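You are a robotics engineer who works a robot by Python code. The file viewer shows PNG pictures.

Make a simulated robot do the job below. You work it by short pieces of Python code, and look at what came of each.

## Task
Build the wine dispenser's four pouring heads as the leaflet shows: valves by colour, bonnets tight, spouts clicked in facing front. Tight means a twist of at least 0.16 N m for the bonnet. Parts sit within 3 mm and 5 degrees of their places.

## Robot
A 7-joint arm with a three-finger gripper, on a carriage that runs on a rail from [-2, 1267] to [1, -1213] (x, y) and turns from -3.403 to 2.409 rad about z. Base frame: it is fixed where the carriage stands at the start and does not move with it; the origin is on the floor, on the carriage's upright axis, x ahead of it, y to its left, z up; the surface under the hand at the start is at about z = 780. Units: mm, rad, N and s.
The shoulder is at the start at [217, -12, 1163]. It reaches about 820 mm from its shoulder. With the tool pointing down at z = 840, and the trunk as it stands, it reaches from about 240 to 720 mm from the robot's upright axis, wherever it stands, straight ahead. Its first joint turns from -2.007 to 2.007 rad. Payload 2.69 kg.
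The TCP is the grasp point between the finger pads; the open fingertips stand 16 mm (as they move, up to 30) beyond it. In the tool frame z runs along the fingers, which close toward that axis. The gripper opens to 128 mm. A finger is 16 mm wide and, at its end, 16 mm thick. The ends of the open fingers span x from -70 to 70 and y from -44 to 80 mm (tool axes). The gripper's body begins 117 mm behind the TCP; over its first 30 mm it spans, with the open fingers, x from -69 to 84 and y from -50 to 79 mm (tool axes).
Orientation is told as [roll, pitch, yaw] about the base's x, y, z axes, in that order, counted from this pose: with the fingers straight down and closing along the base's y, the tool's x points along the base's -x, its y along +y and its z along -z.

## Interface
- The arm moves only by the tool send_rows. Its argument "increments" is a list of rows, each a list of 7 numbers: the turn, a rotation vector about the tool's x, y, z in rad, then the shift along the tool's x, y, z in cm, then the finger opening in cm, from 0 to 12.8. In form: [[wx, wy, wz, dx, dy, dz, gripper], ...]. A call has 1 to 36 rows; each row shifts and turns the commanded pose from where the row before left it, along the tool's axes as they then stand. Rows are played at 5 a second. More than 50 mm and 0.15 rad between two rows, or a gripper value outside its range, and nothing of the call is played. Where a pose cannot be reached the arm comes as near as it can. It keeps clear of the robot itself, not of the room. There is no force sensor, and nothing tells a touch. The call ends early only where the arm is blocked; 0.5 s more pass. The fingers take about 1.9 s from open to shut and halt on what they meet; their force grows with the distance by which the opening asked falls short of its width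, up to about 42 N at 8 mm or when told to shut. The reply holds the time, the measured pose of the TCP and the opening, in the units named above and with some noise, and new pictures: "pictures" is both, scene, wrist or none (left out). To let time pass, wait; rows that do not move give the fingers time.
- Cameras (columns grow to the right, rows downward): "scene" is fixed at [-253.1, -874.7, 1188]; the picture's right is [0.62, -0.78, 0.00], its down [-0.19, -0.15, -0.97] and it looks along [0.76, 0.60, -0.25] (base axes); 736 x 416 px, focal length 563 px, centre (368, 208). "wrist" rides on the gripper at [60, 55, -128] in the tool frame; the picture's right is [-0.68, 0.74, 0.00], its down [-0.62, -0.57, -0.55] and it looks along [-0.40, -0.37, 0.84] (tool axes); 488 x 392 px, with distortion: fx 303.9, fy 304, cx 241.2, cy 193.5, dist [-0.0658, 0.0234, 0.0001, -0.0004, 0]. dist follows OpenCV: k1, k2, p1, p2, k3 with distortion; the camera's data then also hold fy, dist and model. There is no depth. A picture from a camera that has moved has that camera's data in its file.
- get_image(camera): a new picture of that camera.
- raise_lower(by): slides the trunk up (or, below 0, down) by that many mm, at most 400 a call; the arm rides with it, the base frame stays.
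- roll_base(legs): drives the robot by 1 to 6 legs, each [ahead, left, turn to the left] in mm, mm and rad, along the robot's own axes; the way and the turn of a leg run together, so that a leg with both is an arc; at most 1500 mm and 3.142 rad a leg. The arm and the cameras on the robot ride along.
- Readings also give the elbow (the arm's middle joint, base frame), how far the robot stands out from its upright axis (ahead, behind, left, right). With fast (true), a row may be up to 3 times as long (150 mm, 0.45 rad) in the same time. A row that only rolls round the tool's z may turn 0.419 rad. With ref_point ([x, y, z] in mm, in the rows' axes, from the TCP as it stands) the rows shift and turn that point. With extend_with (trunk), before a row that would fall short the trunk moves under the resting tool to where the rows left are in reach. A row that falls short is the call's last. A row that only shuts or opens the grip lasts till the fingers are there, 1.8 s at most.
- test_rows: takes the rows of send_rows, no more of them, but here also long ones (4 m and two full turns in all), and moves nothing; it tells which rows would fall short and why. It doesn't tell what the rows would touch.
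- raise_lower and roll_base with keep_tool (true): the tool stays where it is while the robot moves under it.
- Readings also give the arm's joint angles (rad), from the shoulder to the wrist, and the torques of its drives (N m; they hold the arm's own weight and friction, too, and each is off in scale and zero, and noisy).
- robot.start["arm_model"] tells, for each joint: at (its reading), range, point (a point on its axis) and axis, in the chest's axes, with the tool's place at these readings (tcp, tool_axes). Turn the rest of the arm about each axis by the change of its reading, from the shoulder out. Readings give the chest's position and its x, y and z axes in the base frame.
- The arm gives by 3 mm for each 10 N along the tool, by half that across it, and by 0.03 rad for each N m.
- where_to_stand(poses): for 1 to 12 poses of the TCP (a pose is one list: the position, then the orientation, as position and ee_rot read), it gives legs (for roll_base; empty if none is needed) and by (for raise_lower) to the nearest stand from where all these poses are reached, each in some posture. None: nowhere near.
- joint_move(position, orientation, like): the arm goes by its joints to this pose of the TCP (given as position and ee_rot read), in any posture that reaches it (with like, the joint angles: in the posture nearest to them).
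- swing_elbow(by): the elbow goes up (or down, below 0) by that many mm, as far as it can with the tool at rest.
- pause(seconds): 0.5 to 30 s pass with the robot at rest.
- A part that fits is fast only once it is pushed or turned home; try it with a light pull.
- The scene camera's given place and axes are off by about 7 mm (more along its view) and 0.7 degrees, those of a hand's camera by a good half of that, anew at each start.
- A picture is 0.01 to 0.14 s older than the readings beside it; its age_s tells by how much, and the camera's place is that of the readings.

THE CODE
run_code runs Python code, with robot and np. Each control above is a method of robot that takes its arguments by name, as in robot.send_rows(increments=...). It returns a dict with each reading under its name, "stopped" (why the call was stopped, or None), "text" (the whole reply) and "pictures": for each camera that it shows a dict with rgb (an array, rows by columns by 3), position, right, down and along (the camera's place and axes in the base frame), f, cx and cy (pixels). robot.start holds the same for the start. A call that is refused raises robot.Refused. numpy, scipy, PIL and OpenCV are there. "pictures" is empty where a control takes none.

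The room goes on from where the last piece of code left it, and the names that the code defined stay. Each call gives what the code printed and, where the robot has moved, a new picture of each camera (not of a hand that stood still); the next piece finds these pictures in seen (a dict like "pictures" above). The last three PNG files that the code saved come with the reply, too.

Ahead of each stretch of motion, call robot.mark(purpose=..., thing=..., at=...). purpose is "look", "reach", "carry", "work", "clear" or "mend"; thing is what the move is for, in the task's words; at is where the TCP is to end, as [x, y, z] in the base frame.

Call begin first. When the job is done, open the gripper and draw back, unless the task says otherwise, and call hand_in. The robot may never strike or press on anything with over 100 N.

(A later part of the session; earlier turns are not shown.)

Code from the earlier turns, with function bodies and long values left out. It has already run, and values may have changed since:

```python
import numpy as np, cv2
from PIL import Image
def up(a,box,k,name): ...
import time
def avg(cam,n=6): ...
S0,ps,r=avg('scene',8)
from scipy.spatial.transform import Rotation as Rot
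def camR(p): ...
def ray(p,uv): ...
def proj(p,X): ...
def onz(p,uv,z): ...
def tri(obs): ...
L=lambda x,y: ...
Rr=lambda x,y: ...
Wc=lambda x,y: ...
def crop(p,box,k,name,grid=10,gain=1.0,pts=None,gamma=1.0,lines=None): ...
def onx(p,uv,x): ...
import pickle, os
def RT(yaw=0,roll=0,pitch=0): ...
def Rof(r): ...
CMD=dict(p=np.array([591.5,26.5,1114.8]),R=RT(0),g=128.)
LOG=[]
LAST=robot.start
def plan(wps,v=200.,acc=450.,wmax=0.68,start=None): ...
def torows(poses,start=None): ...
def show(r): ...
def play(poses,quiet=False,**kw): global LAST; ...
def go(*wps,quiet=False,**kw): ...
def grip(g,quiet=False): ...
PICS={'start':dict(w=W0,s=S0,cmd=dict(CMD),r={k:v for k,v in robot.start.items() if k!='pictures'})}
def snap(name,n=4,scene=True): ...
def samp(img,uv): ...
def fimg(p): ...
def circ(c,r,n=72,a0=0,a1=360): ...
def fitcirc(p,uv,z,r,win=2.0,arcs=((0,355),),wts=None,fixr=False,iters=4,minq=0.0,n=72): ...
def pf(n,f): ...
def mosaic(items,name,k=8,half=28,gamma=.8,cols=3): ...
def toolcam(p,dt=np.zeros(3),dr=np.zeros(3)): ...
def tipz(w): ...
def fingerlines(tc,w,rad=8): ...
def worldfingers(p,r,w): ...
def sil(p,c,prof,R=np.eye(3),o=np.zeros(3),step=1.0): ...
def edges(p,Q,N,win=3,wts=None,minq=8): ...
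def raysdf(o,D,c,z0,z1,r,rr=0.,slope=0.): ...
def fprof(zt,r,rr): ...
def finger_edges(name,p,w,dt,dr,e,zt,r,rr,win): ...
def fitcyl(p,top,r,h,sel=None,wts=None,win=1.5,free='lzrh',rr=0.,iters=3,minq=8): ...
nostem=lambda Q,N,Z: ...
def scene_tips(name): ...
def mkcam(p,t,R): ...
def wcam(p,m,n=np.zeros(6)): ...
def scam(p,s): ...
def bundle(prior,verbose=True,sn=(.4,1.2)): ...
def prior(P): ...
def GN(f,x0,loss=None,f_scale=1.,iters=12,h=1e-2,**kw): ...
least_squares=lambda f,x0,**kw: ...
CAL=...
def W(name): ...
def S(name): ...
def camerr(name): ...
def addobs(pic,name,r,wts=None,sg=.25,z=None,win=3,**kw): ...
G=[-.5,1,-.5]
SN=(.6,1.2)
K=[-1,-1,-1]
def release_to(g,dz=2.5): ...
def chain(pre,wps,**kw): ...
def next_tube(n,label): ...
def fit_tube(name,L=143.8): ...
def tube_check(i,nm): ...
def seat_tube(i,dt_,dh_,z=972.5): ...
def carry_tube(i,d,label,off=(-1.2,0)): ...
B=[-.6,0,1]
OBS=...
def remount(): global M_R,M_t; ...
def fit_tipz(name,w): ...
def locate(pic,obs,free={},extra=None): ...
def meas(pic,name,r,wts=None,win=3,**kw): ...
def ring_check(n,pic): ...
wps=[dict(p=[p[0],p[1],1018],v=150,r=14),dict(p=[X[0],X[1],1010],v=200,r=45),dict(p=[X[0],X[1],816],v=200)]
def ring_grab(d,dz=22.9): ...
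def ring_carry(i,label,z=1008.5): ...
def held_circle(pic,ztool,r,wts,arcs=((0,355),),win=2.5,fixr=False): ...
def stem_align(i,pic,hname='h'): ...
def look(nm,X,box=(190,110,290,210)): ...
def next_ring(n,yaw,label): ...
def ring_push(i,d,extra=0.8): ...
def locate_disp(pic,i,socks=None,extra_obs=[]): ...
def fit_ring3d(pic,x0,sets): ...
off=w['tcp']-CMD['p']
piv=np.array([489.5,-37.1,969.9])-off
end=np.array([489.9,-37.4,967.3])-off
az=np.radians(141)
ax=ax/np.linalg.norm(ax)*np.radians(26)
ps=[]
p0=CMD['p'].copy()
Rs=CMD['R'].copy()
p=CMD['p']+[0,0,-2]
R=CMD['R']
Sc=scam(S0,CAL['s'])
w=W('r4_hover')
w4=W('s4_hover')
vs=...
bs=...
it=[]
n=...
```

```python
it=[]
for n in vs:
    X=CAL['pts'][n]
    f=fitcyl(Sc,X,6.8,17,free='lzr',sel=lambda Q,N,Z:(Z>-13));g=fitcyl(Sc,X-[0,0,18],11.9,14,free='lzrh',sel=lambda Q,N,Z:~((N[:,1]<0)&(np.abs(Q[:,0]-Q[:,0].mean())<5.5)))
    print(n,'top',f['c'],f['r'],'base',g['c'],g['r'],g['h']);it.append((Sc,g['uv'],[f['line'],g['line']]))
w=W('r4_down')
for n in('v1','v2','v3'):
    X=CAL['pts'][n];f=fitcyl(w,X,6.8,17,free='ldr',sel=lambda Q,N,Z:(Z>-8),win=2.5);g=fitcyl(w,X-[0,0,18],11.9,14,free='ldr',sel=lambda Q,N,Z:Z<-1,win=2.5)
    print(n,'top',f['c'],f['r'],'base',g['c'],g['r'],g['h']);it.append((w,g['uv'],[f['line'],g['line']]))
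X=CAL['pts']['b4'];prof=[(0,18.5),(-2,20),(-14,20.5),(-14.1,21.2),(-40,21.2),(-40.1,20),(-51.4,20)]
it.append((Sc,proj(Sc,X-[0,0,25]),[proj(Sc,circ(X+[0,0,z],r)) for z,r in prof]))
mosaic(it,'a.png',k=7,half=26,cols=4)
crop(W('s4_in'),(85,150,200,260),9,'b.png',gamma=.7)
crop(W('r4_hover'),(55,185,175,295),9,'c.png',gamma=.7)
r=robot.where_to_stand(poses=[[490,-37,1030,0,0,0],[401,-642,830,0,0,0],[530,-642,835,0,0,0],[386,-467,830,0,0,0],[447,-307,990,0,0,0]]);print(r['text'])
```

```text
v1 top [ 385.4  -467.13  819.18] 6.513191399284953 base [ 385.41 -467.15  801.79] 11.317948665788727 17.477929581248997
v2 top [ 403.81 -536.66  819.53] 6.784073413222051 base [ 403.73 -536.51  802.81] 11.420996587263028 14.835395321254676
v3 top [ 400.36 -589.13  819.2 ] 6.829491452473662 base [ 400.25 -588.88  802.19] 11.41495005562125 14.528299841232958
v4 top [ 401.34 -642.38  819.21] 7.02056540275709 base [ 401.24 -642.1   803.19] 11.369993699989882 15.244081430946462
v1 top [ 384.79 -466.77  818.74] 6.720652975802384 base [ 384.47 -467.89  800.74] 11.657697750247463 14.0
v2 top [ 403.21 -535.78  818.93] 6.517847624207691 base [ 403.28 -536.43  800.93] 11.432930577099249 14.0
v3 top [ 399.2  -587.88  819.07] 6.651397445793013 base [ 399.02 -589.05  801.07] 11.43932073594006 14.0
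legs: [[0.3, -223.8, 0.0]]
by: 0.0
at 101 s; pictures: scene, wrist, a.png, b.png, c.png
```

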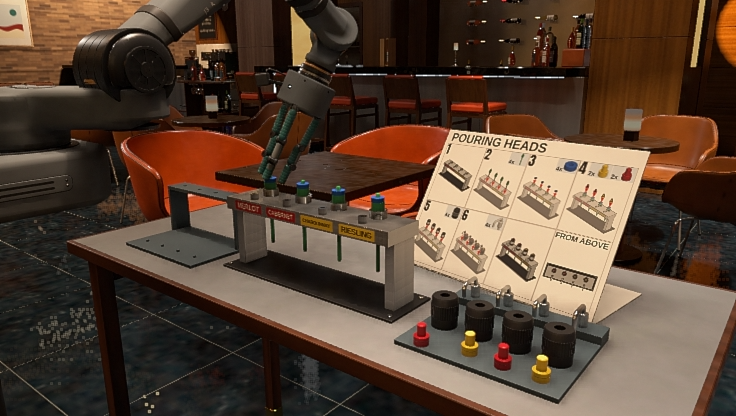

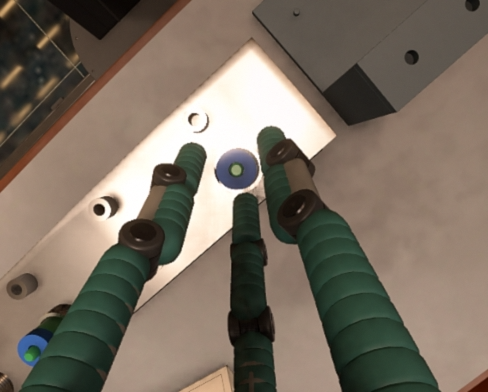

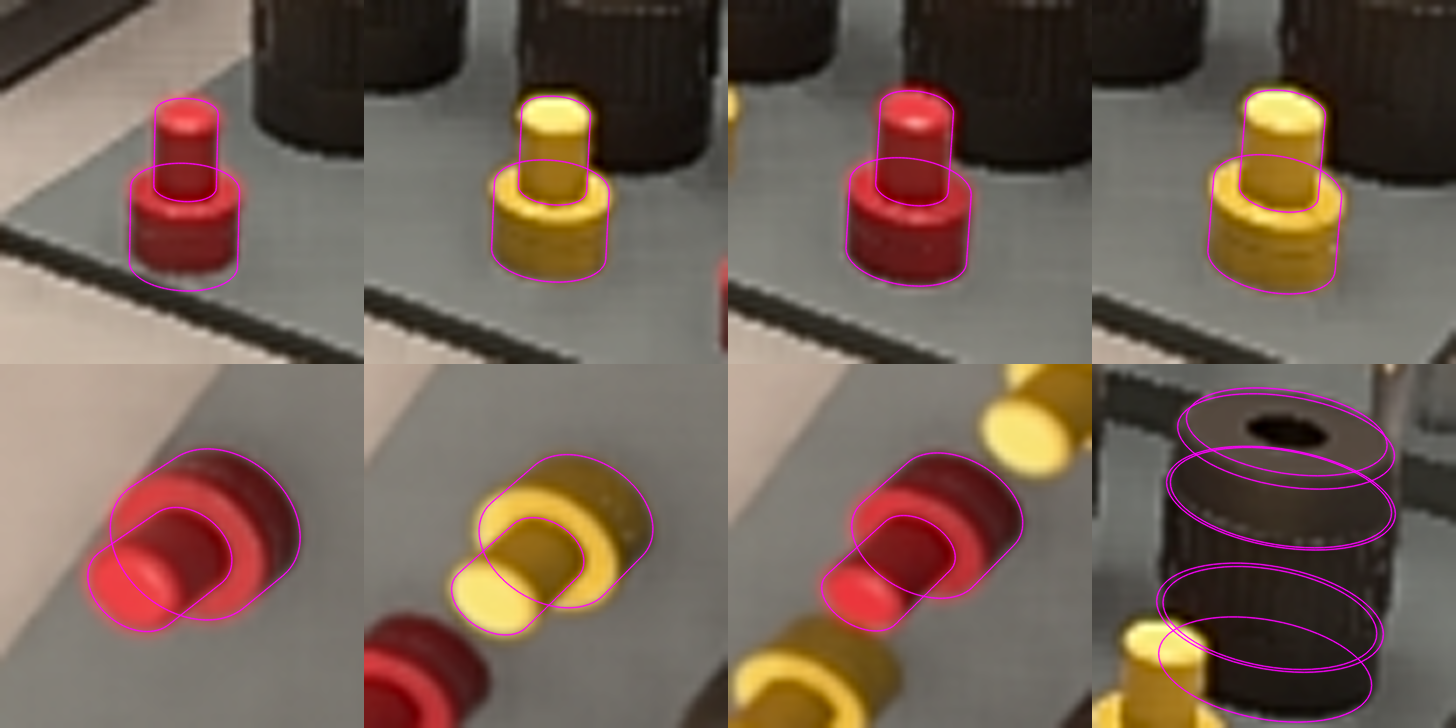

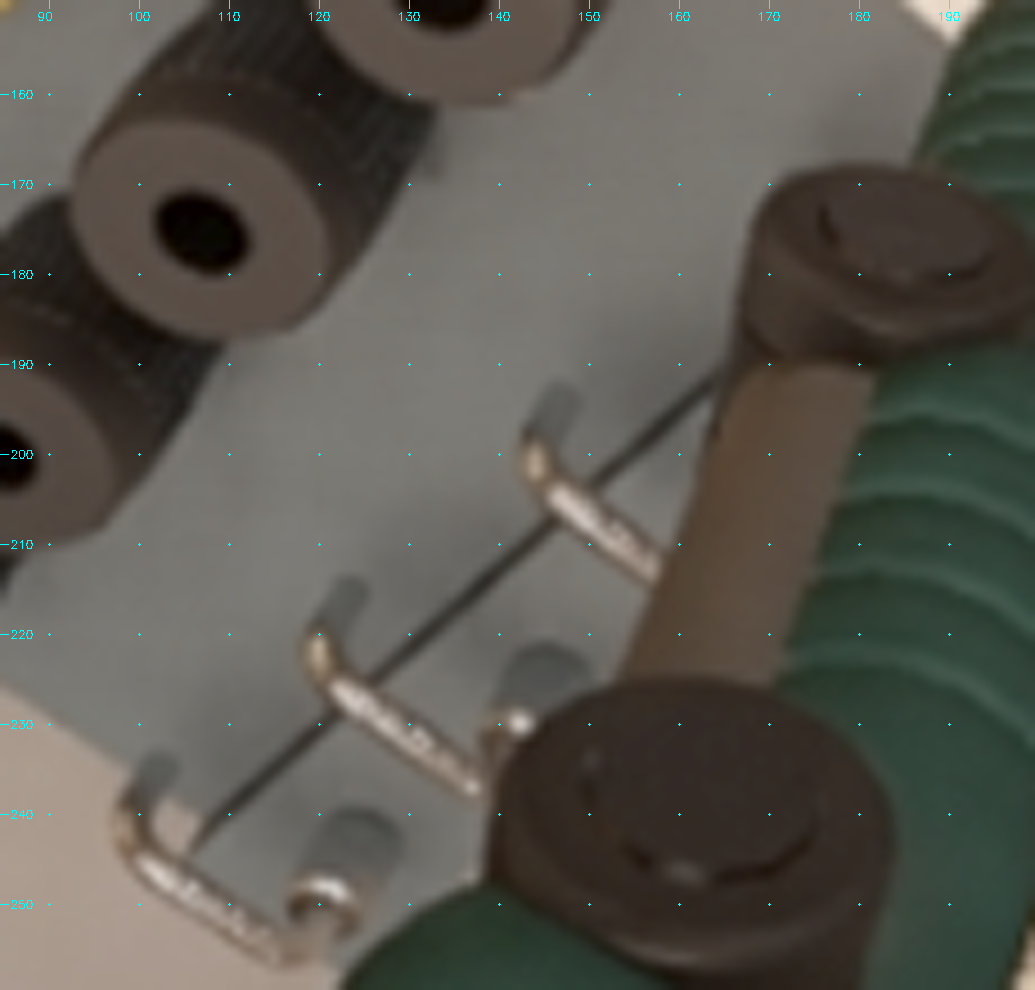

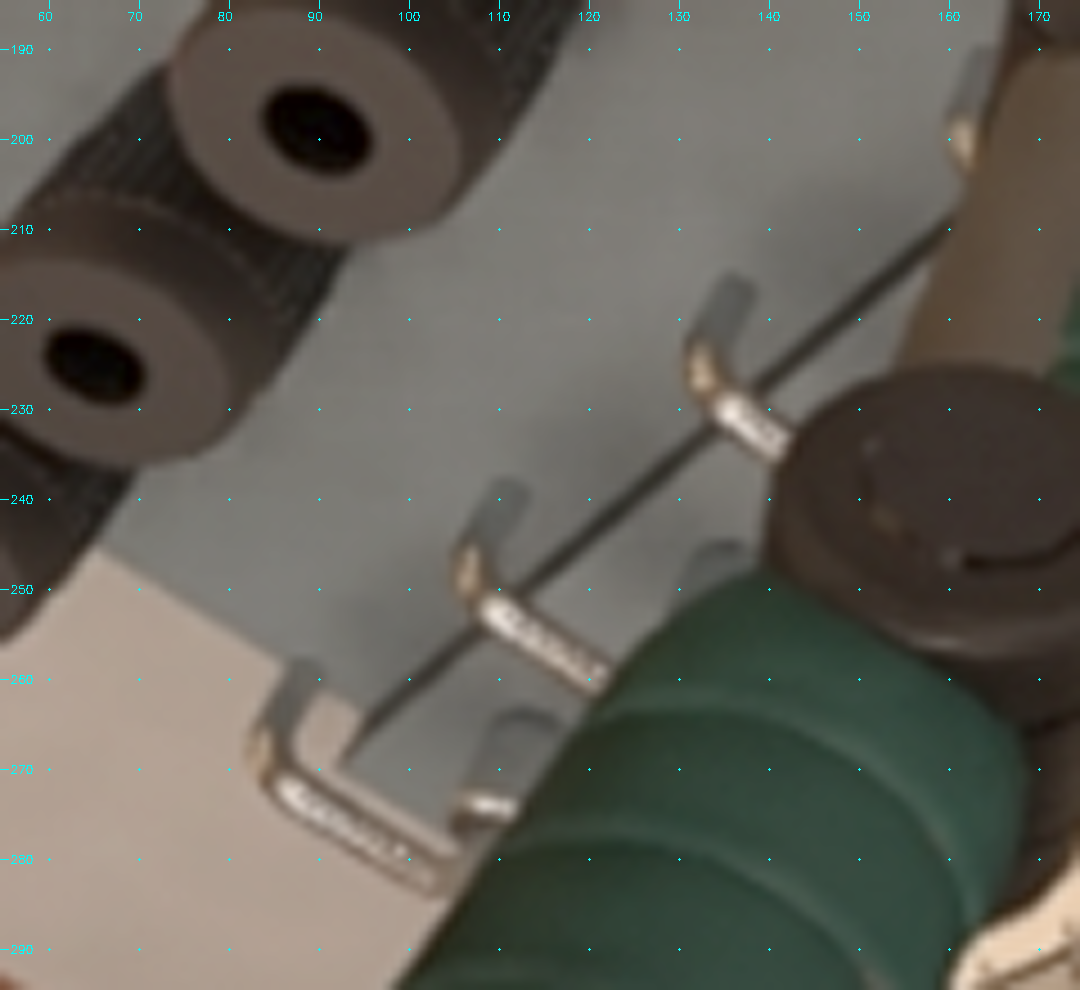

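```python
for n in vs: CAL['pts'][n][2]=819.1
p=CMD['p'].copy()
robot.mark(purpose='clear',thing='seated blue seal',at=[450,-110,1040])
go(dict(p=p+[5,-4,34],v=110,r=12),dict(p=[450,-110,1040],R=RT(0),v=180))
r0=LAST
robot.mark(purpose='reach',thing='first red valve',at=[385.4,-467.3,818])
r=robot.roll_base(legs=[[0,-240,0]]);print(r['text'])
print(np.array(r['position'])-r0['position'],np.array(r['chest position'])-r0['chest position'],r0['robot x, y, heading'],r0['chest axes'])
```

```text
t 102.9 pos [449.7, -110.8, 1041.6] err [-0.3 -0.8  1.6] roterr(mrad) [ 5. -4. -3.] w 35.6 stop None 
   q [1.03, -1.101, 0.269, 2.018, -0.26, 0.997, -0.197] tau [-0.58, -0.08, -12.05, -4.75, -0.05, 0.08, 0.03] chestz 1179.9
t: 105.2
position: [449.4, -348.9, 1041.3]
ee_rot: [-0.001, 0.0, -0.002]
gripper_width: 35.6
joint angles: [1.026, -1.101, 0.267, 2.016, -0.267, 1.002, -0.192]
joint torques: [-0.26, -0.46, -12.06, -4.5, -0.1, 0.08, 0.11]
elbow: [249.4, -361.2, 1448.1]
trunk travel left (down, up): [-797.0, 193.0]
robot x, y, heading: [0.8, -237.4, 0.003]
stands out: [519.0, 219.0, 1714.0, 1187.0]
chest position: [-0.4, -235.3, 1180.3]
chest axes: [[1.0, -0.0015, -0.0001], [0.0015, 1.0, -0.0003], [0.0001, 0.0003, 1.0]]
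[  -0.3 -238.1   -0.3] [  -0.6 -235.8    0.4] [-1.1, -1.3, -0.002] [[1.0, 0.0, 0.0001], [0.0, 1.0, 0.0001], [-0.0001, -0.0001, 1.0]]
at 105 s; pictures: scene, wrist
```

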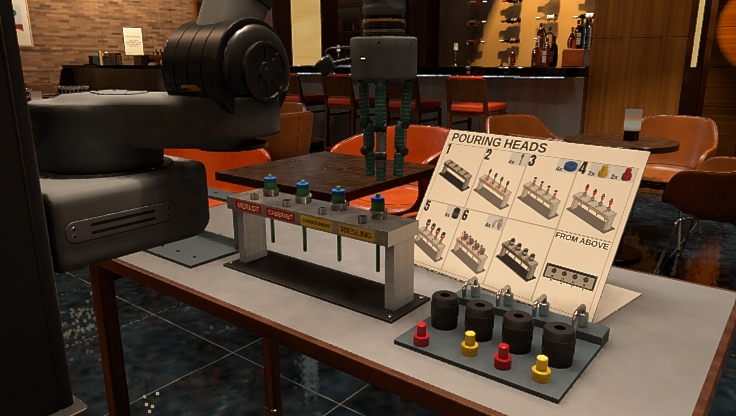

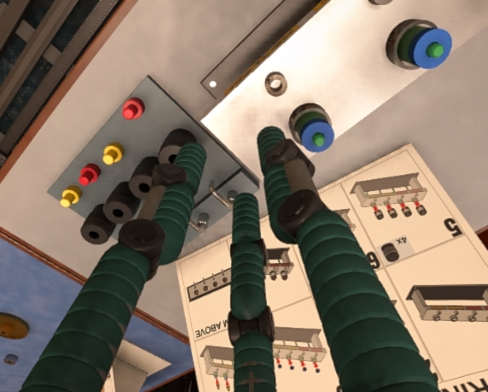

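```python
LAST=r
CMD.update(p=np.array([450.2,-347.2,1040.3]),R=RT(.0015))
snap('rolled');camerr('rolled')
for i in (1,2,3,4): CAL['pts']['g%d'%i]=CAL['pts']['seat%d'%i]*[1,1,0]+[0,0,965.4]
it=[addobs('rolled',n,11.85,B) for n in('g3','g4')]+[addobs('rolled',n,7.3,K) for n in('b3','b4')]+[addobs('rolled','sock4',4.15,K,sg=.5)]
it+=[addobs('r1_hover',n,11.85,B) for n in('g3','g4')]+[addobs('r1_hover',n,4.15,K,sg=.3) for n in('sock2','sock3')]+[addobs('r1_hover','sock1',4.15,K,sg=.5)]
it+=[addobs('r4_hover','sock4',4.15,K,sg=.5),addobs('r4_down','sock4',4.15,K,sg=.5),addobs('r4_hover','h3',11.8,G),addobs('r4_down','h3',11.8,G)]
mosaic(it,'a.png',k=6,half=24,cols=5)
t0=time.time();bundle(prior,sn=SN);print(time.time()-t0)
print('true-cmd',W('rolled')['tcp']-CMD['p'])
```

```text
rolled cam-implied tcp - cmd [-0.57 -1.28  2.4 ] rot [-0.4 -2.5 -2.9]
rolled g3 c [ 489.78 -217.63  965.4 ] r 11.74 uv [432.02  49.1 ] med 0.11 71
rolled g4 c [ 489.96 -306.65  965.4 ] r 11.39 uv [317.12 136.72] med 0.18 68
rolled b3 c [ 460.06 -582.89  838.34] r 7.22 uv [117.47 212.74] med 0.07 71
rolled b4 c [ 459.49 -642.37  838.63] r 7.24 uv [ 93.52 234.64] med 0.07 71
rolled sock4 c [ 447.45 -307.9   941.37] r 4.63 uv [275.65  85.  ] med 0.08 41
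r1_hover g3 c [ 489.35 -217.26  965.4 ] r 11.83 uv [ 80.88 283.55] med 0.13 71
r1_hover g4 c [ 490.09 -305.54  965.4 ] r 11.78 uv [ 34.19 323.51] med 0.08 68
r1_hover sock2 c [ 447.33 -127.58  941.36] r 4.21 uv [109.28 176.08] med 0.04 71
r1_hover sock3 c [ 447.88 -219.47  941.33] r 5.97 uv [ 49.8  238.38] med 0.26 56
r1_hover sock1 c [447.2  -37.73 941.35] r 4.13 uv [191.55  92.94] med 0.06 71
r4_hover sock4 c [ 447.55 -307.56  941.37] r 4.22 uv [192.19  92.1 ] med 0.06 71
r4_down sock4 c [ 447.13 -307.75  941.37] r 4.13 uv [185.68 104.93] med 0.03 71
r4_hover h3 c [ 489.95 -217.54  957.3 ] r 11.79 uv [357.91  47.17] med 0.03 71
r4_down h3 c [ 489.46 -218.29  957.3 ] r 11.73 uv [368.35  57.74] med 0.04 71
mount [ 0.43  2.92  0.29 -2.89  1.84 -7.82] +- [0.26 0.21 0.66 1.2  1.55 0.63]
scene [ 4.36  1.86  4.32 -3.83 11.44  1.16] +- [2.47 1.16 2.25 1.02 2.47 1.53]
fing [ 8.1   7.8   2.44 16.16 29.89]
 noise r1_hover [-0.37  0.5  -0.65  0.98  0.01 -0.41]
 noise r4_down [ 0.42  0.26  0.49 -0.82 -0.26  0.68]
 noise r4_hover [-0.41 -0.01 -0.23  0.12  0.19 -0.21]
 noise rolled [-0.2   0.21 -0.38  0.35  0.37 -0.27]
 noise s1_down [-0.67 -0.31  0.96 -0.62  0.63 -0.07]
 noise s1_low [ 0.48 -0.44  0.68 -0.57 -0.58 -0.11]
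 noise s2_down [-0.46 -0.02 -1.29  0.39  0.22  0.79]
 noise s2_low [ 0.21  0.54  0.06  0.39 -0.2  -0.42]
 noise s3_down [-1.38  0.02 -0.27  0.02  0.1  -0.17]
 noise s3_hover [-0.08  0.35 -0.04  0.21  0.05  0.08]
 noise s3_low [ 1.06 -0.05 -0.49  0.14 -0.58 -0.37]
 noise s4_down [ 0.26 -0.63 -0.01 -0.1  -0.05 -0.09]
 noise s4_hover [ 0.31 -0.35 -0.27  0.47 -0.12 -0.76]
 noise s4_in [ 0.36 -0.12  0.67 -0.87 -0.43  0.97]
 noise start [ 0.03  0.01  0.16  0.26 -0.36 -0.44]
 noise t1_at [-0.38 -0.48 -0.1  -0.19 -0.08  0.33]
 noise t2_at [ 0.45  0.44 -0.17  0.33 -0.89  0.45]
 noise t3_at [-0.08  0.14 -0.03  0.23  0.02 -0.25]
 noise t4_at [ 0.73 -0.08  0.29 -0.8   0.93 -0.18]
 noise t4_hover [-0.57 -0.06  0.48 -0.26  0.22 -0.13]
  b1 [ 458.7  -462.32  838.16] +- [0.45 0.54 0.95]
  b2 [ 458.87 -522.17  838.14] +- [0.48 0.63 0.97]
  b3 [ 459.45 -582.37  838.05] +- [0.51 0.73 1.  ]
  b4 [ 459.07 -641.99  838.15] +- [0.55 0.84 1.03]
  g3 [ 489.53 -217.35  964.87] +- [0.32 0.43 0.76]
  g4 [ 490.2  -306.49  964.16] +- [0.36 0.42 0.81]
  h3 [ 490.   -217.94  957.22] +- [0.27 0.32 0.74]
  h4 [ 490.15 -307.33  957.2 ] +- [0.37 1.04 1.02]
  hole1 [490.19 -37.63 929.54] +- [0.24 0.23 0.74]
  hole2 [ 490.31 -127.59  929.54] +- [0.23 0.21 0.74]
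  hole3 [ 490.43 -217.57  929.53] +- [0.25 0.24 0.74]
  hole4 [ 490.56 -307.54  929.54] +- [0.28 0.29 0.74]
  peg [404.74 117.27 790.12] +- [0.44 0.45 1.02]
  ring1 [441.7  326.68 794.95] +- [0.45 0.47 1.24]
  ring2 [417.48 244.15 795.05] +- [0.42 0.44 1.08]
  ring3 [411.79 150.57 795.28] +- [0.41 0.47 0.98]
  ring4 [366.11 -52.9  787.22] +- [0.44 0.41 0.87]
  screw [431.65  30.35 787.11] +- [0.49 0.61 1.02]
  seat1 [490.18 -37.63 943.28] +- [0.24 0.23 0.71]
  seat2 [ 490.31 -127.6   943.28] +- [0.23 0.22 0.71]
  seat3 [ 490.43 -217.57  943.29] +- [0.25 0.24 0.71]
  seat4 [ 490.56 -307.55  943.28] +- [0.28 0.29 0.71]
  sock1 [447.25 -37.71 941.41] +- [0.24 0.24 0.7 ]
  sock2 [ 447.37 -127.69  941.39] +- [0.23 0.22 0.71]
  sock3 [ 447.5  -217.67  941.44] +- [0.23 0.24 0.71]
  sock4 [ 447.62 -307.64  941.42] +- [0.26 0.29 0.71]
  t1 [514.42 297.29 927.66] +- [0.33 0.33 0.7 ]
  t2 [514.44 237.24 927.66] +- [0.3  0.29 0.7 ]
  t3 [514.53 177.21 927.64] +- [0.29 0.29 0.7 ]
  t4 [514.61 117.21 927.67] +- [0.28 0.34 0.7 ]
big [('S', 'sock1', array([-0.19, -0.9 ])), ('r1_hover', 'sock3', array([ 0.13, -0.85]))]
tips [ 0.03 -0.2  -0.2   0.58  0.19 -0.12 -0.12  0.11] prior [-0.1  0.1 -0.1 -0.  -0.1  0.  -0.1 -0.2  0.3  0.1 -0.1 -0.  -0.1  0.1  0.1 -0.2  0.1  0.1  0.  -0.   0.   0.  -0.1  0.   0.  -0.1  0.1 -0.   0.1  0.  -0.
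  0.  -0.1  0.1  0.   0.1 -0.  -0.3 -0.5 -0. ]
11.222862243652344
true-cmd [-0.77 -1.07  2.01]
at 105 s; pictures: a.png
```

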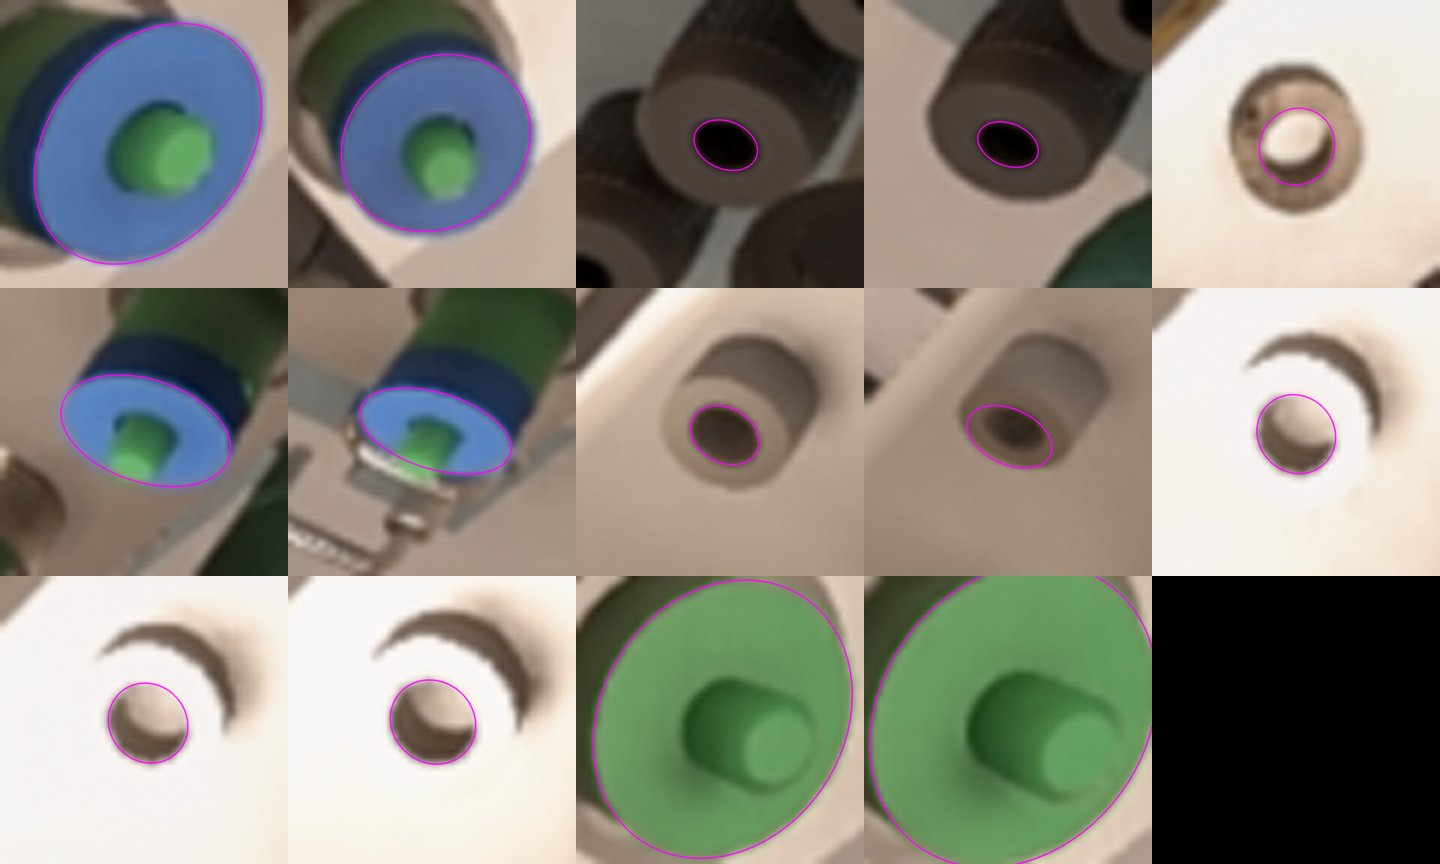

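```python
OBS[:]=[o for o in OBS if not(o[0]=='r1_hover' and o[1]=='sock3')]
CMD['p']=CMD['p']+[-.7,-.7,.8]
RED=[1,-.5,-.5];YEL=[.5,.5,-1]
def valve_check(n,pic):
    snap(pic);w=W(pic);X=CAL['pts'][n];wt=RED if n in('v1','v3') else YEL
    CAL['pts'][n+'b']=np.array([X[0],X[1],801.7])
    f=fitcyl(w,CAL['pts'][n+'b'],11.8,14.4,free='ldr',win=6,wts=wt,sel=lambda Q,N,Z:N[:,1]<.5,iters=4,minq=5);pf(' base',f)
    P=locate(pic,[(n+'b',f['uv'],.2)],{n+'b':np.array([.8,.8,.4])})
    w=W(pic);d=P[n+'b']-w['tcp'];print('valve base top - tcp',d,'valve',P[n+'b']);mosaic([(w,f['uv'],[f['line']])],'a.png',half=60,k=6,cols=1);return d
X=CAL['pts']['v1'];Y30=np.radians(-30)
wps=[dict(p=[X[0],X[1],1010],R=RT(Y30),g=39,v=200,r=70),dict(p=[X[0],X[1],824.4],v=200)]
print(robot.test_rows(increments=torows(plan(wps)))['text'])
go(*wps)
d=valve_check('v1','v1_at')
```

```text
Traceback (most recent call last):
  File "code57", line 11, in <module>
    X=CAL['pts']['v1'];Y30=np.radians(-30)
      ~~~~~~~~~~^^^^^^
KeyError: 'v1'
at 105 s; pictures: none, as the robot has not moved
```

```python
CAL['pts'].update(v1=np.array([385.5,-467.4,819.1]),v2=np.array([403.8,-536.8,819.1]),v3=np.array([400.3,-589.1,819.1]),v4=np.array([401.2,-642.1,819.1]))
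for i in (1,2): CAL['pts']['g%d'%i]=CAL['pts']['seat%d'%i]*[1,1,0]+[0,0,965.3];CAL['pts']['h%d'%i]=CAL['pts']['seat%d'%i]*[1,1,0]+[0,0,957.3]
_bundle=bundle
def bundle(*a,**k):
    old=dict(CAL['pts']);on=dict(CAL['noise']);_bundle(*a,**k);CAL['pts']={**old,**CAL['pts']};CAL['noise']={**on,**CAL['noise']}
X=CAL['pts']['v1'];Y30=np.radians(-30)
wps=[dict(p=[X[0],X[1],1010],R=RT(Y30),g=39,v=200,r=70),dict(p=[X[0],X[1],824.4],v=200)]
t=robot.test_rows(increments=torows(plan(wps)))['text'];print(t);assert 'every row' in t
go(*wps)
d=valve_check('v1','v1_at')
```

```text
every row is in reach
t 107.8 pos [385.6, -468.9, 825.0] err [ 0.1 -1.5  0.6] roterr(mrad) [ 3. -3. -2.] w 38.6 stop None 
   q [1.328, -1.054, 0.878, 2.18, 0.026, 0.096, 0.178] tau [0.18, -0.93, -15.63, -1.55, 0.11, -0.13, 0.04] chestz 1178.3
 base c [ 383.96 -468.74  801.7 ] r 11.74 uv [236.66 168.87] med 0.05 179
 locate v1_at res [ 0.1 -0.1] true-cmd [-0.57 -1.74  0.99] rot [ 3.1 -1.9 -4. ]
valve base top - tcp [  0.12   1.25 -23.64] valve [ 385.05 -467.89  801.74]
at 108 s; pictures: scene, wrist, a.png
```

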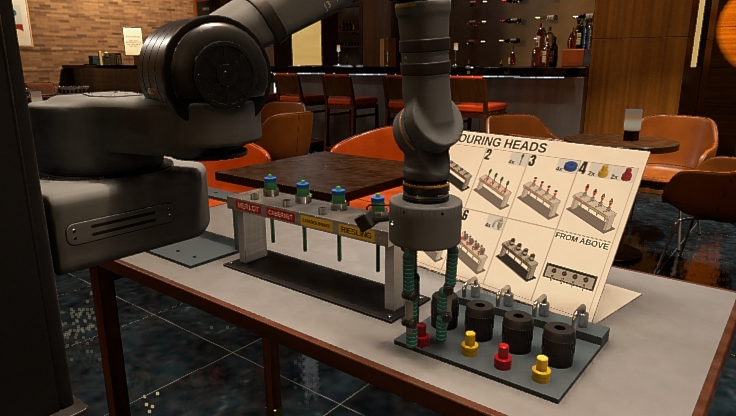

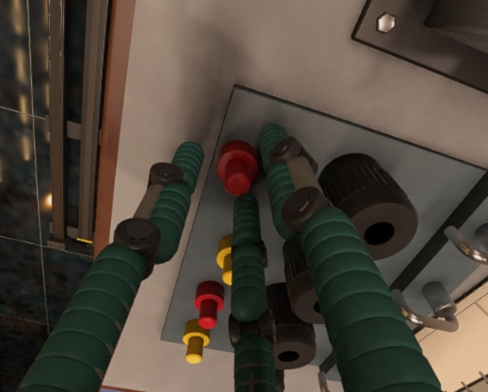

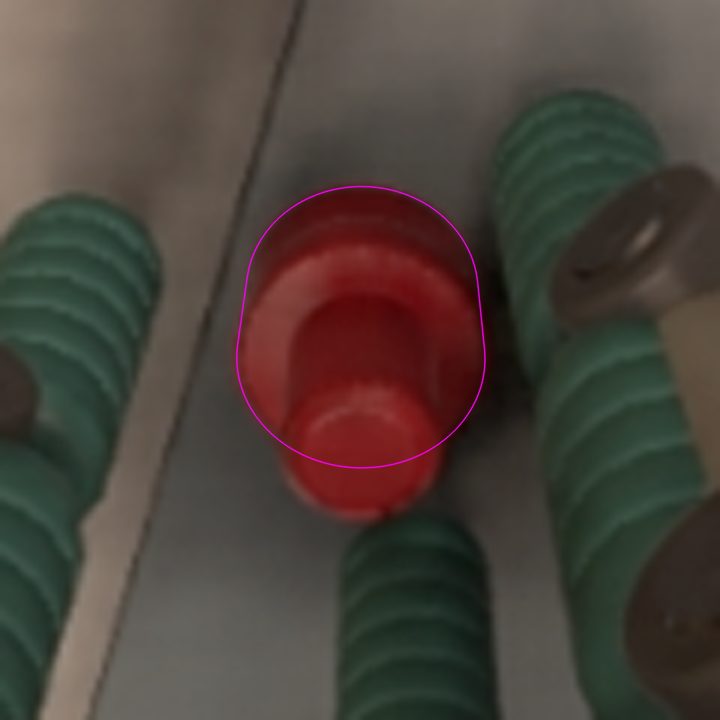

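```python
def valve_grab(d):
    p=CMD['p']+[d[0],d[1],d[2]+16.6];R=CMD['R']
    r=play([(CMD['p']*.4+p*.6,R,CMD['g']),(p,R,CMD['g']),(p,R,16.),(p,R,16.)]);assert 20<r['gripper_width']<27;return r
def valve_carry(i,label,z=1009):
    H=CAL['pts']['g%d'%i];p=CMD['p'].copy()
    robot.mark(purpose='carry',thing=label,at=[H[0],H[1],996])
    go(dict(p=[p[0],p[1],p[2]+40],v=110,r=5),dict(p=[p[0],p[1],1030],v=220,r=50),dict(p=[H[0],H[1],1036],R=RT(0),v=230,r=15),dict(p=[H[0],H[1],z],v=60))
    nm='v%d_hover'%i;look(nm,H);os.replace('a.png','b.png');return nm
def valve_align(i,pic,wt,socks=None):
    it=locate_disp(pic,i,socks)
    w=W(pic);n='g%d'%i;X=CAL['pts'][n]
    f=fitcirc(w,proj(w,X),X[2],11.85,wts=[-.3,0,1],arcs=((80,215),),fixr=True,win=3);pf(' seal top',f);it.append((w,f['uv'],[f['line']]))
    g=fitcyl(w,X,11.85,8,free='ld',sel=lambda Q,N,Z:(Z<-7)&(N[:,0]<.5),wts=[0,-1,1],win=3,minq=3);pf(' seal bottom',g);it.append((w,g['uv'],[g['line']]))
    c=w['tcp']+w['Rt']@[0,0,16.6]
    h=fitcyl(w,c,11.75,14.4,free='lz',sel=lambda Q,N,Z:(Z<-13)&(N[:,0]<.45)&(N[:,0]>-.8),wts=wt,win=3);print(' valve base in tool',w['Rt'].T@(h['c']-w['tcp']))
    t=fitcyl(w,c+[0,0,17.4],6.8,16,free='lzr',sel=lambda Q,N,Z:(N[:,1]>.3),wts=wt,win=3);print(' valve top in tool',w['Rt'].T@(t['c']-w['tcp']),t['r']);it.append((w,h['uv'],[h['line'],t['line']]))
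    s=S(pic);q=fitcyl(s,CAL['pts']['h%d'%i],11.8,13,free='l',sel=lambda Q,N,Z:np.abs(N[:,0])>.9);print(' scene head',q['c'])
    mosaic(it,'a.png',k=6,half=28,cols=4)
    vb=h['c']-[0,0,14.4];print('valve bottom',vb,'seal top - valve',f['c']-vb,'by seal bottom',g['c']-vb);return f['c']-vb
w=W('r1_drop');obs=[]
for j in (2,3):
    f=meas('r1_drop','sock%d'%j,4.15,K,win=2.5);obs.append(('sock%d'%j,f['uv'],.3))
f=meas('r1_drop','g3',11.85,B);obs.append(('g3',f['uv'],.3))
locate('r1_drop',obs);w=W('r1_drop')
f=fitcirc(w,(235.8,169.3),972.4,3.,wts=[1,1,1]);pf('stem1 top',f);CAL['pts']['g1'][:2]=f['c'][:2];CAL['pts']['h1'][:2]=f['c'][:2]
valve_grab(d)
nm=valve_carry(1,'red valve to the Merlot head')
d=valve_align(1,nm,RED,socks=(1,2,3))
```

```text
sock2 c [ 446.22 -126.49  941.39] r 4.10 uv [ 98.73 209.3 ] med 0.03 71
 sock3 c [ 446.31 -215.92  941.44] r 4.15 uv [ 16.07 289.24] med 0.04 71
 g3 c [ 488.17 -216.63  964.87] r 11.83 uv [ 33.98 350.72] med 0.04 55
 locate r1_drop res [-0.4  0.8 -1.4  1.4  2.1 -1.4] true-cmd [-0.21 -0.33  1.2 ] rot [-1.1  1.8  2. ]
stem1 top c [489.69 -37.21 972.4 ] r 2.82 uv [235.85 169.62] med 0.05 71
t 109.7 pos [384.5, -467.2, 818.3] err [-1.12 -1.05  0.94] roterr(mrad) [ 1. -2. -2.] w 23.2 stop None 
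   q [1.34, -1.079, 0.904, 2.168, 0.035, 0.079, 0.192] tau [-0.4, 0.1, -15.62, -1.59, -0.1, -0.03, 0.1] chestz 1178.3
t 114.1 pos [489.8, -36.0, 1010.9] err [0.11 1.21 1.9 ] roterr(mrad) [-3.  0. -4.] w 22.6 stop None 
   q [0.391, -1.133, 0.55, 1.682, -0.29, 1.066, 0.461] tau [0.2, -0.9, -16.83, -4.46, 0.17, -0.09, 0.08] chestz 1179.3
v1_hover cam-implied tcp - cmd [ 0.36 -1.02  1.75] rot [-4.5  0.3 -5.1]
 base1 c [490.79 -37.54 929.54] r 15.90 uv [238.77 132.25] med 0.05 26
 sock1 c [447.73 -37.76 941.41] r 4.17 uv [192.86  92.86] med 0.06 71
 sock2 c [ 448.01 -127.79  941.39] r 4.18 uv [112.32 175.38] med 0.04 71
 sock3 c [ 448.16 -217.55  941.44] r 4.12 uv [ 54.59 235.75] med 0.06 71
 locate v1_hover res [-0.6  0.3  0.4  0.2  0.2 -0.5 -0.5 -0. ] true-cmd [-0.25 -1.01  1.87] rot [-4.   0.3 -4.9]
 seal top c [489.11 -35.16 965.3 ] r 11.85 uv [239.86 150.22] med 0.16 17
 seal bottom c [489.83 -37.61 965.3 ] r 11.85 uv [237.75 153.4 ] med 0.09 72
Traceback (most recent call last):
  File "code59", line 29, in <module>
    d=valve_align(1,nm,RED,socks=(1,2,3))
  File "code59", line 16, in valve_align
    h=fitcyl(w,c,11.75,14.4,free='lz',sel=lambda Q,N,Z:(Z<-13)&(N[:,0]<.45)&(N[:,0]>-.8),wts=wt,win=3);print(' valve base in tool',w['Rt'].T@(h['c']-w['tcp']))
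  File "code11", line 11, in fitcyl
    E=E[ok];D=ray(p,E)
              ~~~^^^^^
  File "code3", line 12, in ray
    x=cv2.undistortPoints(uv.reshape(-1,1,2),K,np.array(p['dist'],float)).reshape(-1,2)
      ~~~~~~~~~~~~~~~~~~~^^^^^^^^^^^^^^^^^^^^^^^^^^^^^^^^^^^^^^^^^^^^^^^^
cv2.error: OpenCV(4.12.0) /io/opencv/modules/calib3d/src/undistort.dispatch.cpp:347: error: (-215:Assertion failed) CV_IS_MAT(_src) && CV_IS_MAT(_dst) && (_src->rows == 1 || _src->cols == 1) && (_dst->rows == 1 || _dst->cols == 1) && _src->cols + _src->rows - 1 == _dst->rows + _dst->cols - 1 && (CV_MAT_TYPE(_src->type) == CV_32FC2 || CV_MAT_TYPE(_src->type) == CV_64FC2) && (CV_MAT_TYPE(_dst->type) == CV_32FC2 || CV_MAT_TYPE(_dst->type) == CV_64FC2) in function 'cvUndistortPointsInternal'
at 114 s; pictures: scene, wrist, b.png
```

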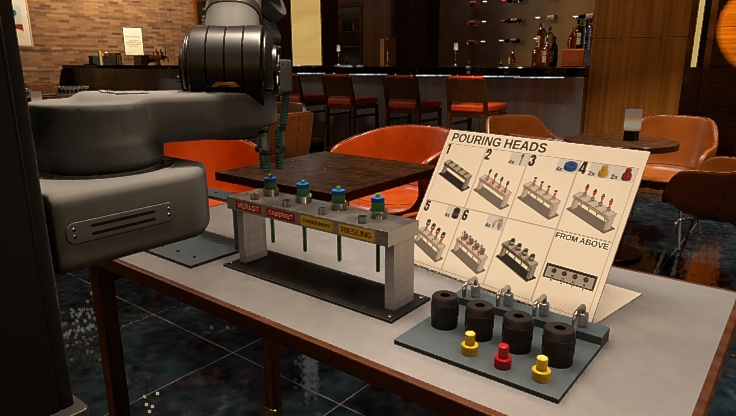

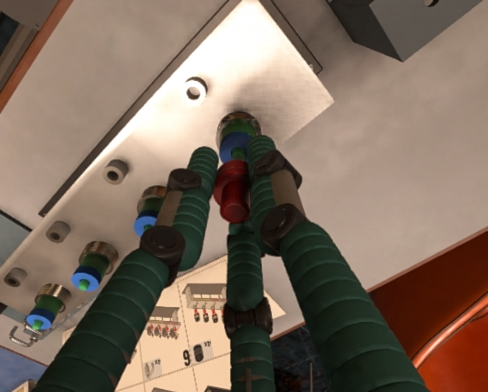

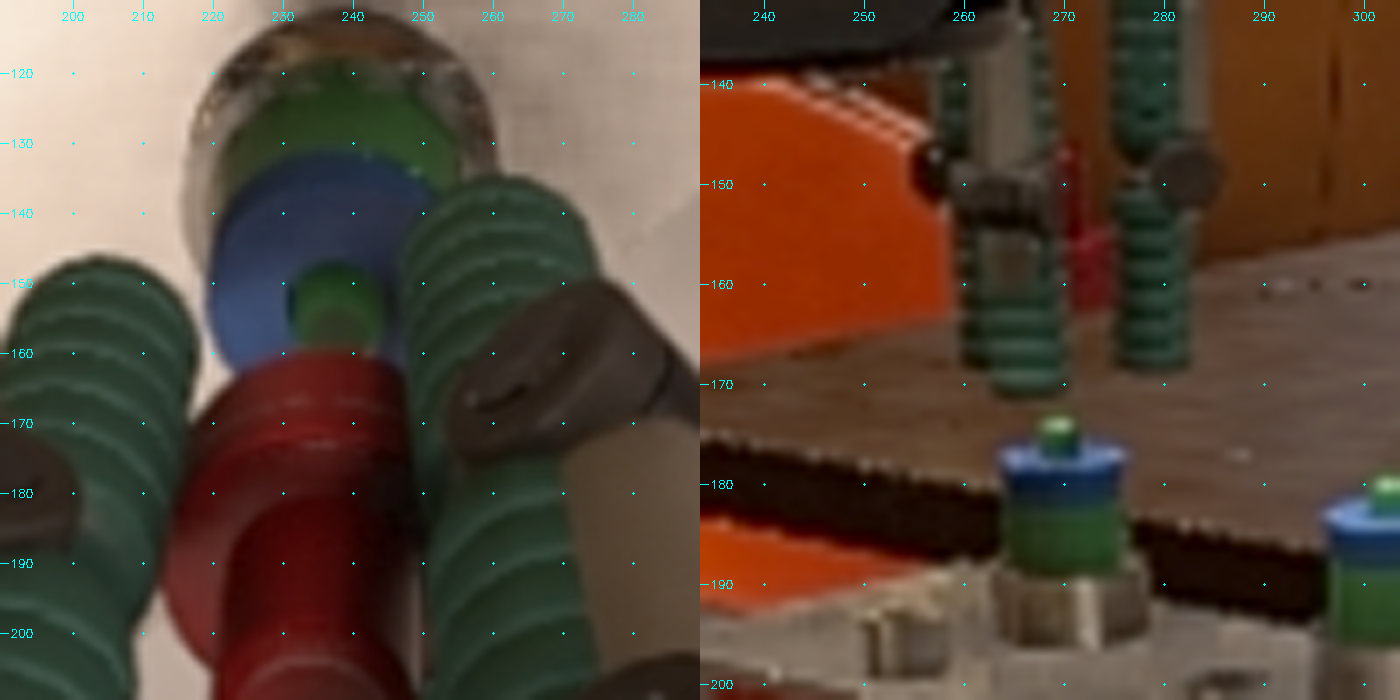

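```python
pic='v1_hover';w=W(pic)
def valve_lines(w,c,R=np.eye(3)):
    return [proj(w,circ([0,0,z],r)@R.T+c) for z,r in((0,11.8),(14.4,11.8),(14.4,6.8),(31,6.8))]
c=w['tcp']+w['Rt']@[0,0,17]
a=crop(w,(195,125,275,230),8,None,gamma=.6,lines=valve_lines(w,c))
b=crop(w,(195,125,275,230),8,None,gamma=.6)
Image.fromarray(np.hstack([a,b])).save('a.png')
s0=PICS['rolled']['s'];s1=PICS[pic]['s']
Image.fromarray(np.vstack([crop(s,(220,140,480,250),5,None,grid=0) for s in(s0,s1)])).save('b.png')
for c_,r_ in LOG[-3:]: print(r_['text'])
print(np.abs(seen['wrist']['rgb'].astype(float)-w['rgb']).mean())
```

```text
t: 107.8
position: [385.6, -468.9, 825.0]
ee_rot: [0.004, -0.001, -0.526]
gripper_width: 38.6
joint angles: [1.328, -1.054, 0.878, 2.18, 0.026, 0.096, 0.178]
joint torques: [0.18, -0.93, -15.63, -1.55, 0.11, -0.13, 0.04]
elbow: [332.9, -457.1, 1332.8]
joints allow a turn about the tool's z of: [5.585, -6.109]
trunk travel left (down, up): [-797.0, 193.0]
robot x, y, heading: [0.7, -237.6, 0.003]
stands out: [456.0, 219.0, 1714.0, 1187.0]
chest position: [0.4, -235.4, 1178.3]
chest axes: [[1.0, -0.0016, 0.0002], [0.0016, 1.0, 0.0], [-0.0002, 0.0, 1.0]]
t: 109.7
position: [384.5, -467.2, 818.3]
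ee_rot: [0.002, -0.001, -0.526]
gripper_width: 23.2
joint angles: [1.34, -1.079, 0.904, 2.168, 0.035, 0.079, 0.192]
joint torques: [-0.4, 0.1, -15.62, -1.59, -0.1, -0.03, 0.1]
elbow: [335.6, -452.3, 1327.0]
joints allow a turn about the tool's z of: [5.585, -6.109]
trunk travel left (down, up): [-797.0, 193.0]
robot x, y, heading: [0.7, -237.7, 0.003]
stands out: [456.0, 219.0, 1714.0, 1186.0]
chest position: [0.6, -235.5, 1178.3]
chest axes: [[1.0, -0.0016, 0.0], [0.0016, 1.0, 0.0], [0.0, 0.0, 1.0]]
t: 114.1
position: [489.8, -36.0, 1010.9]
ee_rot: [-0.003, 0.0, -0.004]
gripper_width: 22.6
joint angles: [0.391, -1.133, 0.55, 1.682, -0.29, 1.066, 0.461]
joint torques: [0.2, -0.9, -16.83, -4.46, 0.17, -0.09, 0.08]
elbow: [336.5, -174.1, 1403.9]
joints allow a turn about the tool's z of: [2.443, -3.316]
trunk travel left (down, up): [-797.0, 193.0]
robot x, y, heading: [0.7, -237.7, 0.003]
stands out: [559.0, 218.0, 1714.0, 1186.0]
chest position: [-0.5, -237.3, 1179.3]
chest axes: [[1.0, -0.0016, 0.0], [0.0016, 1.0, 0.0], [0.0, 0.0, 1.0]]
7.757778521244563
at 114 s; pictures: a.png, b.png
```

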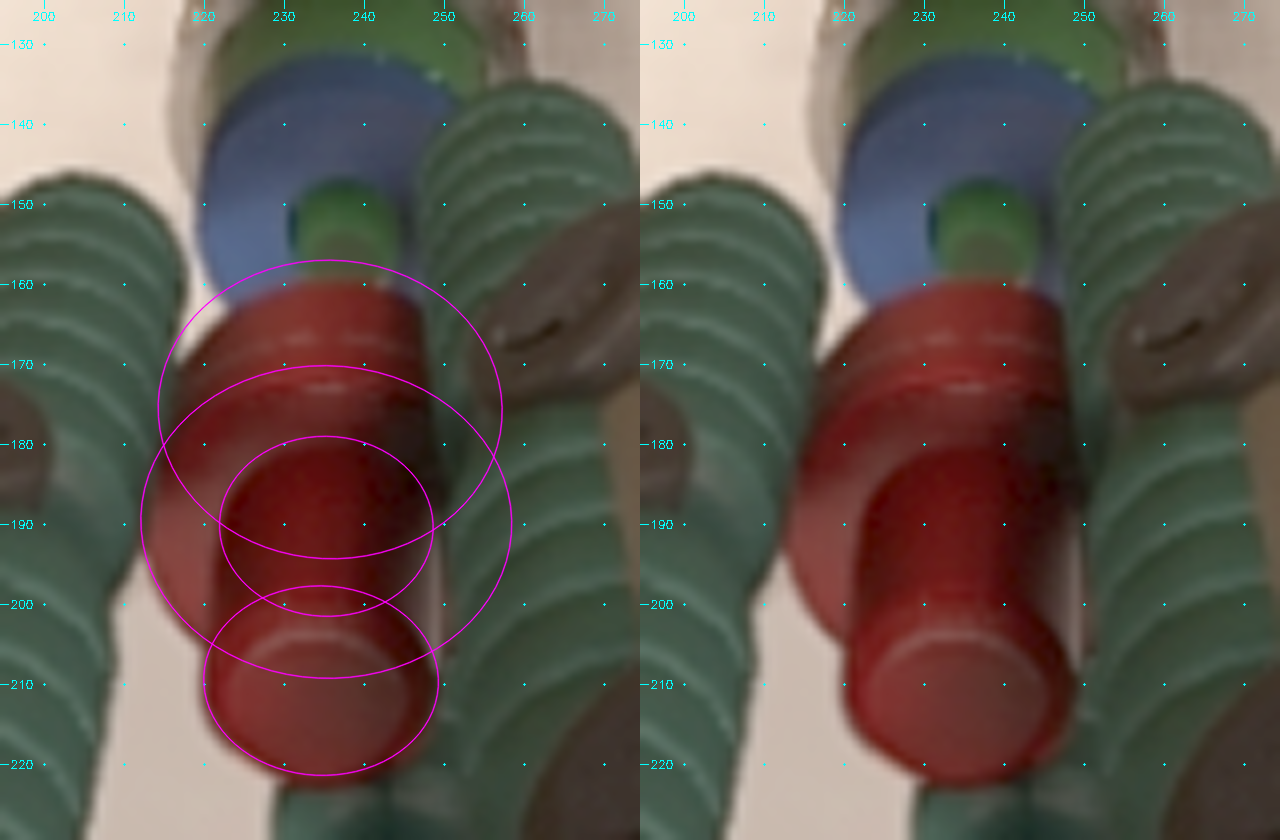

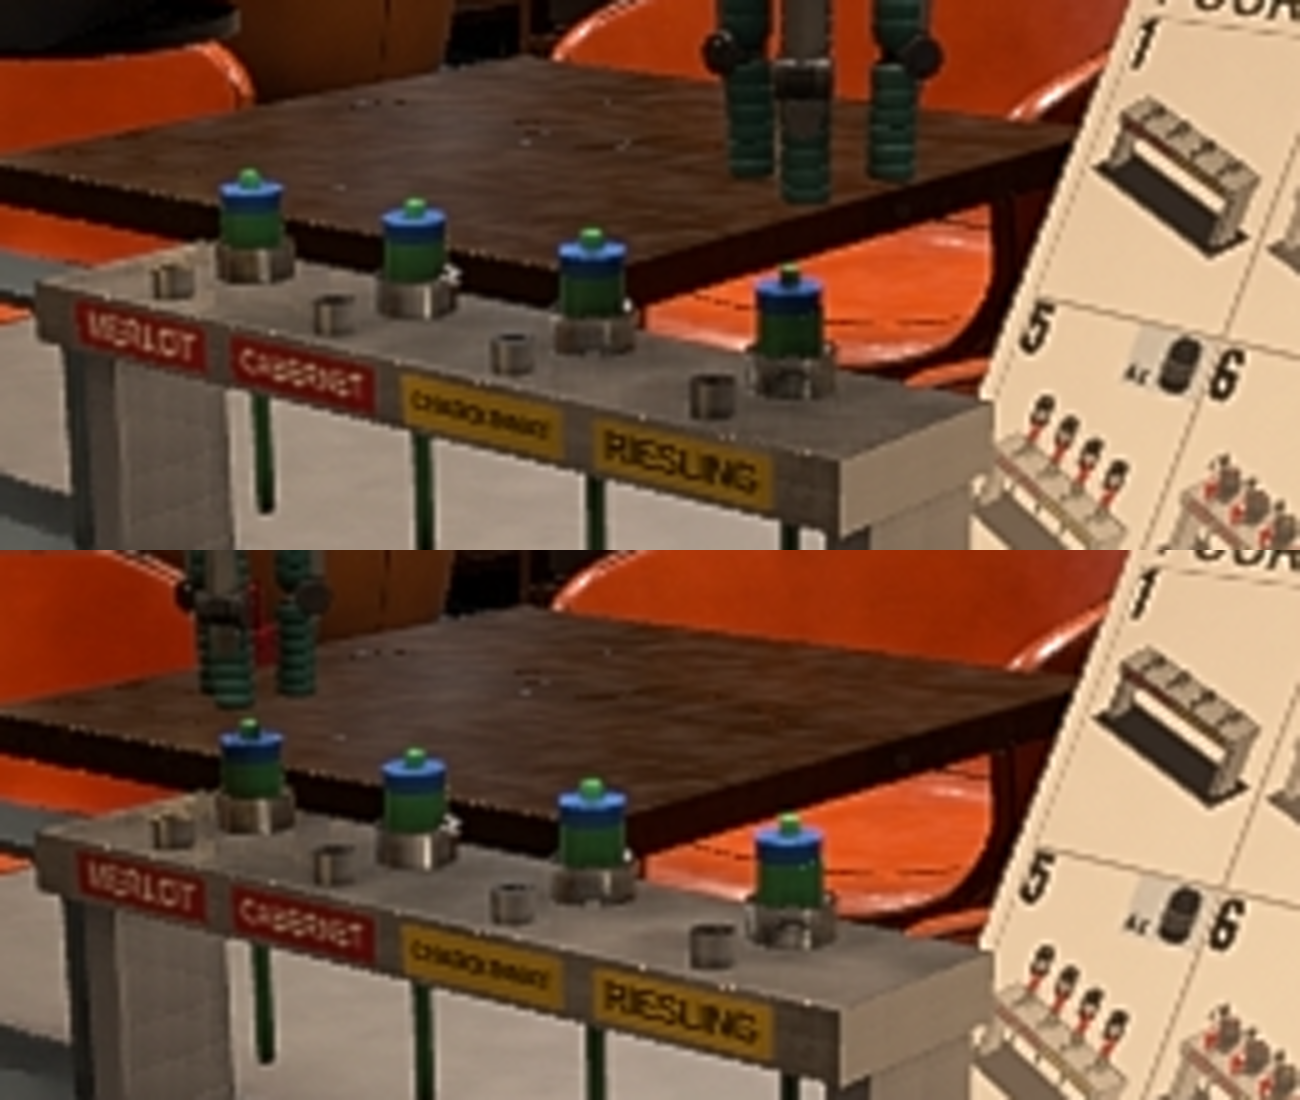

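```python
def valve_in_hand(pic,wt,z0=None):
    w=W(pic);img=fimg(w)
    zs=np.arange(5,36,.25);Q=np.array([proj(w,w['tcp']+w['Rt']@np.array([11.8*np.cos(.74),11.8*np.sin(.74),z])) for z in zs])
    v=samp(img,Q)@np.array(wt);g=v[:-4]-v[4:];zb=zs[2+g.argmax()] if z0 is None else z0
    c=w['tcp']+w['Rt']@[0,0,zb-14.4]
    h=fitcyl(w,c,11.75,14.4,free='z',sel=lambda Q,N,Z:(Z<-13)&(np.abs(N[:,0])<.45),wts=wt,win=3);zb=(w['Rt'].T@(h['c']-w['tcp']))[2]+14.4
    t=fitcyl(w,h['c']+[0,0,16.5],6.8,15,free='ldr',sel=lambda Q,N,Z:(N[:,1]>-.2)&(Z>-3),wts=wt,win=3);print(' valve bottom z in tool %.1f'%zb,'top in tool',w['Rt'].T@(t['c']-w['tcp']),'r %.2f'%t['r'])
    return zb,(w,h['uv'],[h['line'],t['line']])
def valve_align(i,pic,wt,socks=None):
    it=locate_disp(pic,i,socks)
    w=W(pic);n='g%d'%i;X=CAL['pts'][n]
    g=fitcyl(w,X,11.85,8,free='ld',sel=lambda Q,N,Z:(Z<-7)&(N[:,0]<.5),wts=[0,-1,1],win=3,minq=3);pf(' seal bottom',g);it.append((w,g['uv'],[g['line']]))
    zb,im=valve_in_hand(pic,wt);it.append(im)
    try:
        k=fitcyl(w,[g['c'][0],g['c'][1],971],3.95,5.7,free='ld',sel=lambda Q,N,Z:(Z<-1),wts=[0,1,-1],win=2,minq=5);pf(' stem',k);it.append((w,k['uv'],[k['line']]))
    except Exception as e: print('stem hidden')
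    s=S(pic);q=fitcyl(s,CAL['pts']['h%d'%i],11.8,13,free='l',sel=lambda Q,N,Z:np.abs(N[:,0])>.9);print(' scene head',q['c'])
    mosaic(it,'a.png',k=6,half=36,cols=4)
    vb=w['tcp']+w['Rt']@[0,0,zb];print('valve bottom',vb,'seal - valve',g['c']-vb,'known',X-vb);return g['c']-vb
d=valve_align(1,'v1_hover',RED,socks=(1,2,3))
```

```text
base1 c [490.21 -37.52 929.54] r 15.90 uv [238.77 132.24] med 0.04 26
 sock1 c [447.13 -37.76 941.41] r 4.18 uv [192.86  92.86] med 0.06 71
 sock2 c [ 447.42 -127.83  941.39] r 4.19 uv [112.32 175.39] med 0.04 71
 sock3 c [ 447.59 -217.58  941.44] r 4.12 uv [ 54.59 235.76] med 0.06 71
 locate v1_hover res [-0.6  0.3  0.4  0.2  0.2 -0.5 -0.5 -0. ] true-cmd [-0.25 -1.01  1.87] rot [-4.   0.3 -5. ]
 seal bottom c [489.83 -37.62 965.3 ] r 11.85 uv [237.75 153.4 ] med 0.09 72
 valve bottom z in tool 14.2 top in tool [  0.6   0.6 -16.7] r 6.53
 stem c [489.44 -37.47 971.  ] r 3.95 uv [237.38 156.9 ] med 0.05 51
 scene head [489.12 -36.7  957.3 ]
valve bottom [489.44 -38.27 996.67] seal - valve [  0.39   0.66 -31.37] known [  0.25   1.07 -31.37]
at 114 s; pictures: a.png
```

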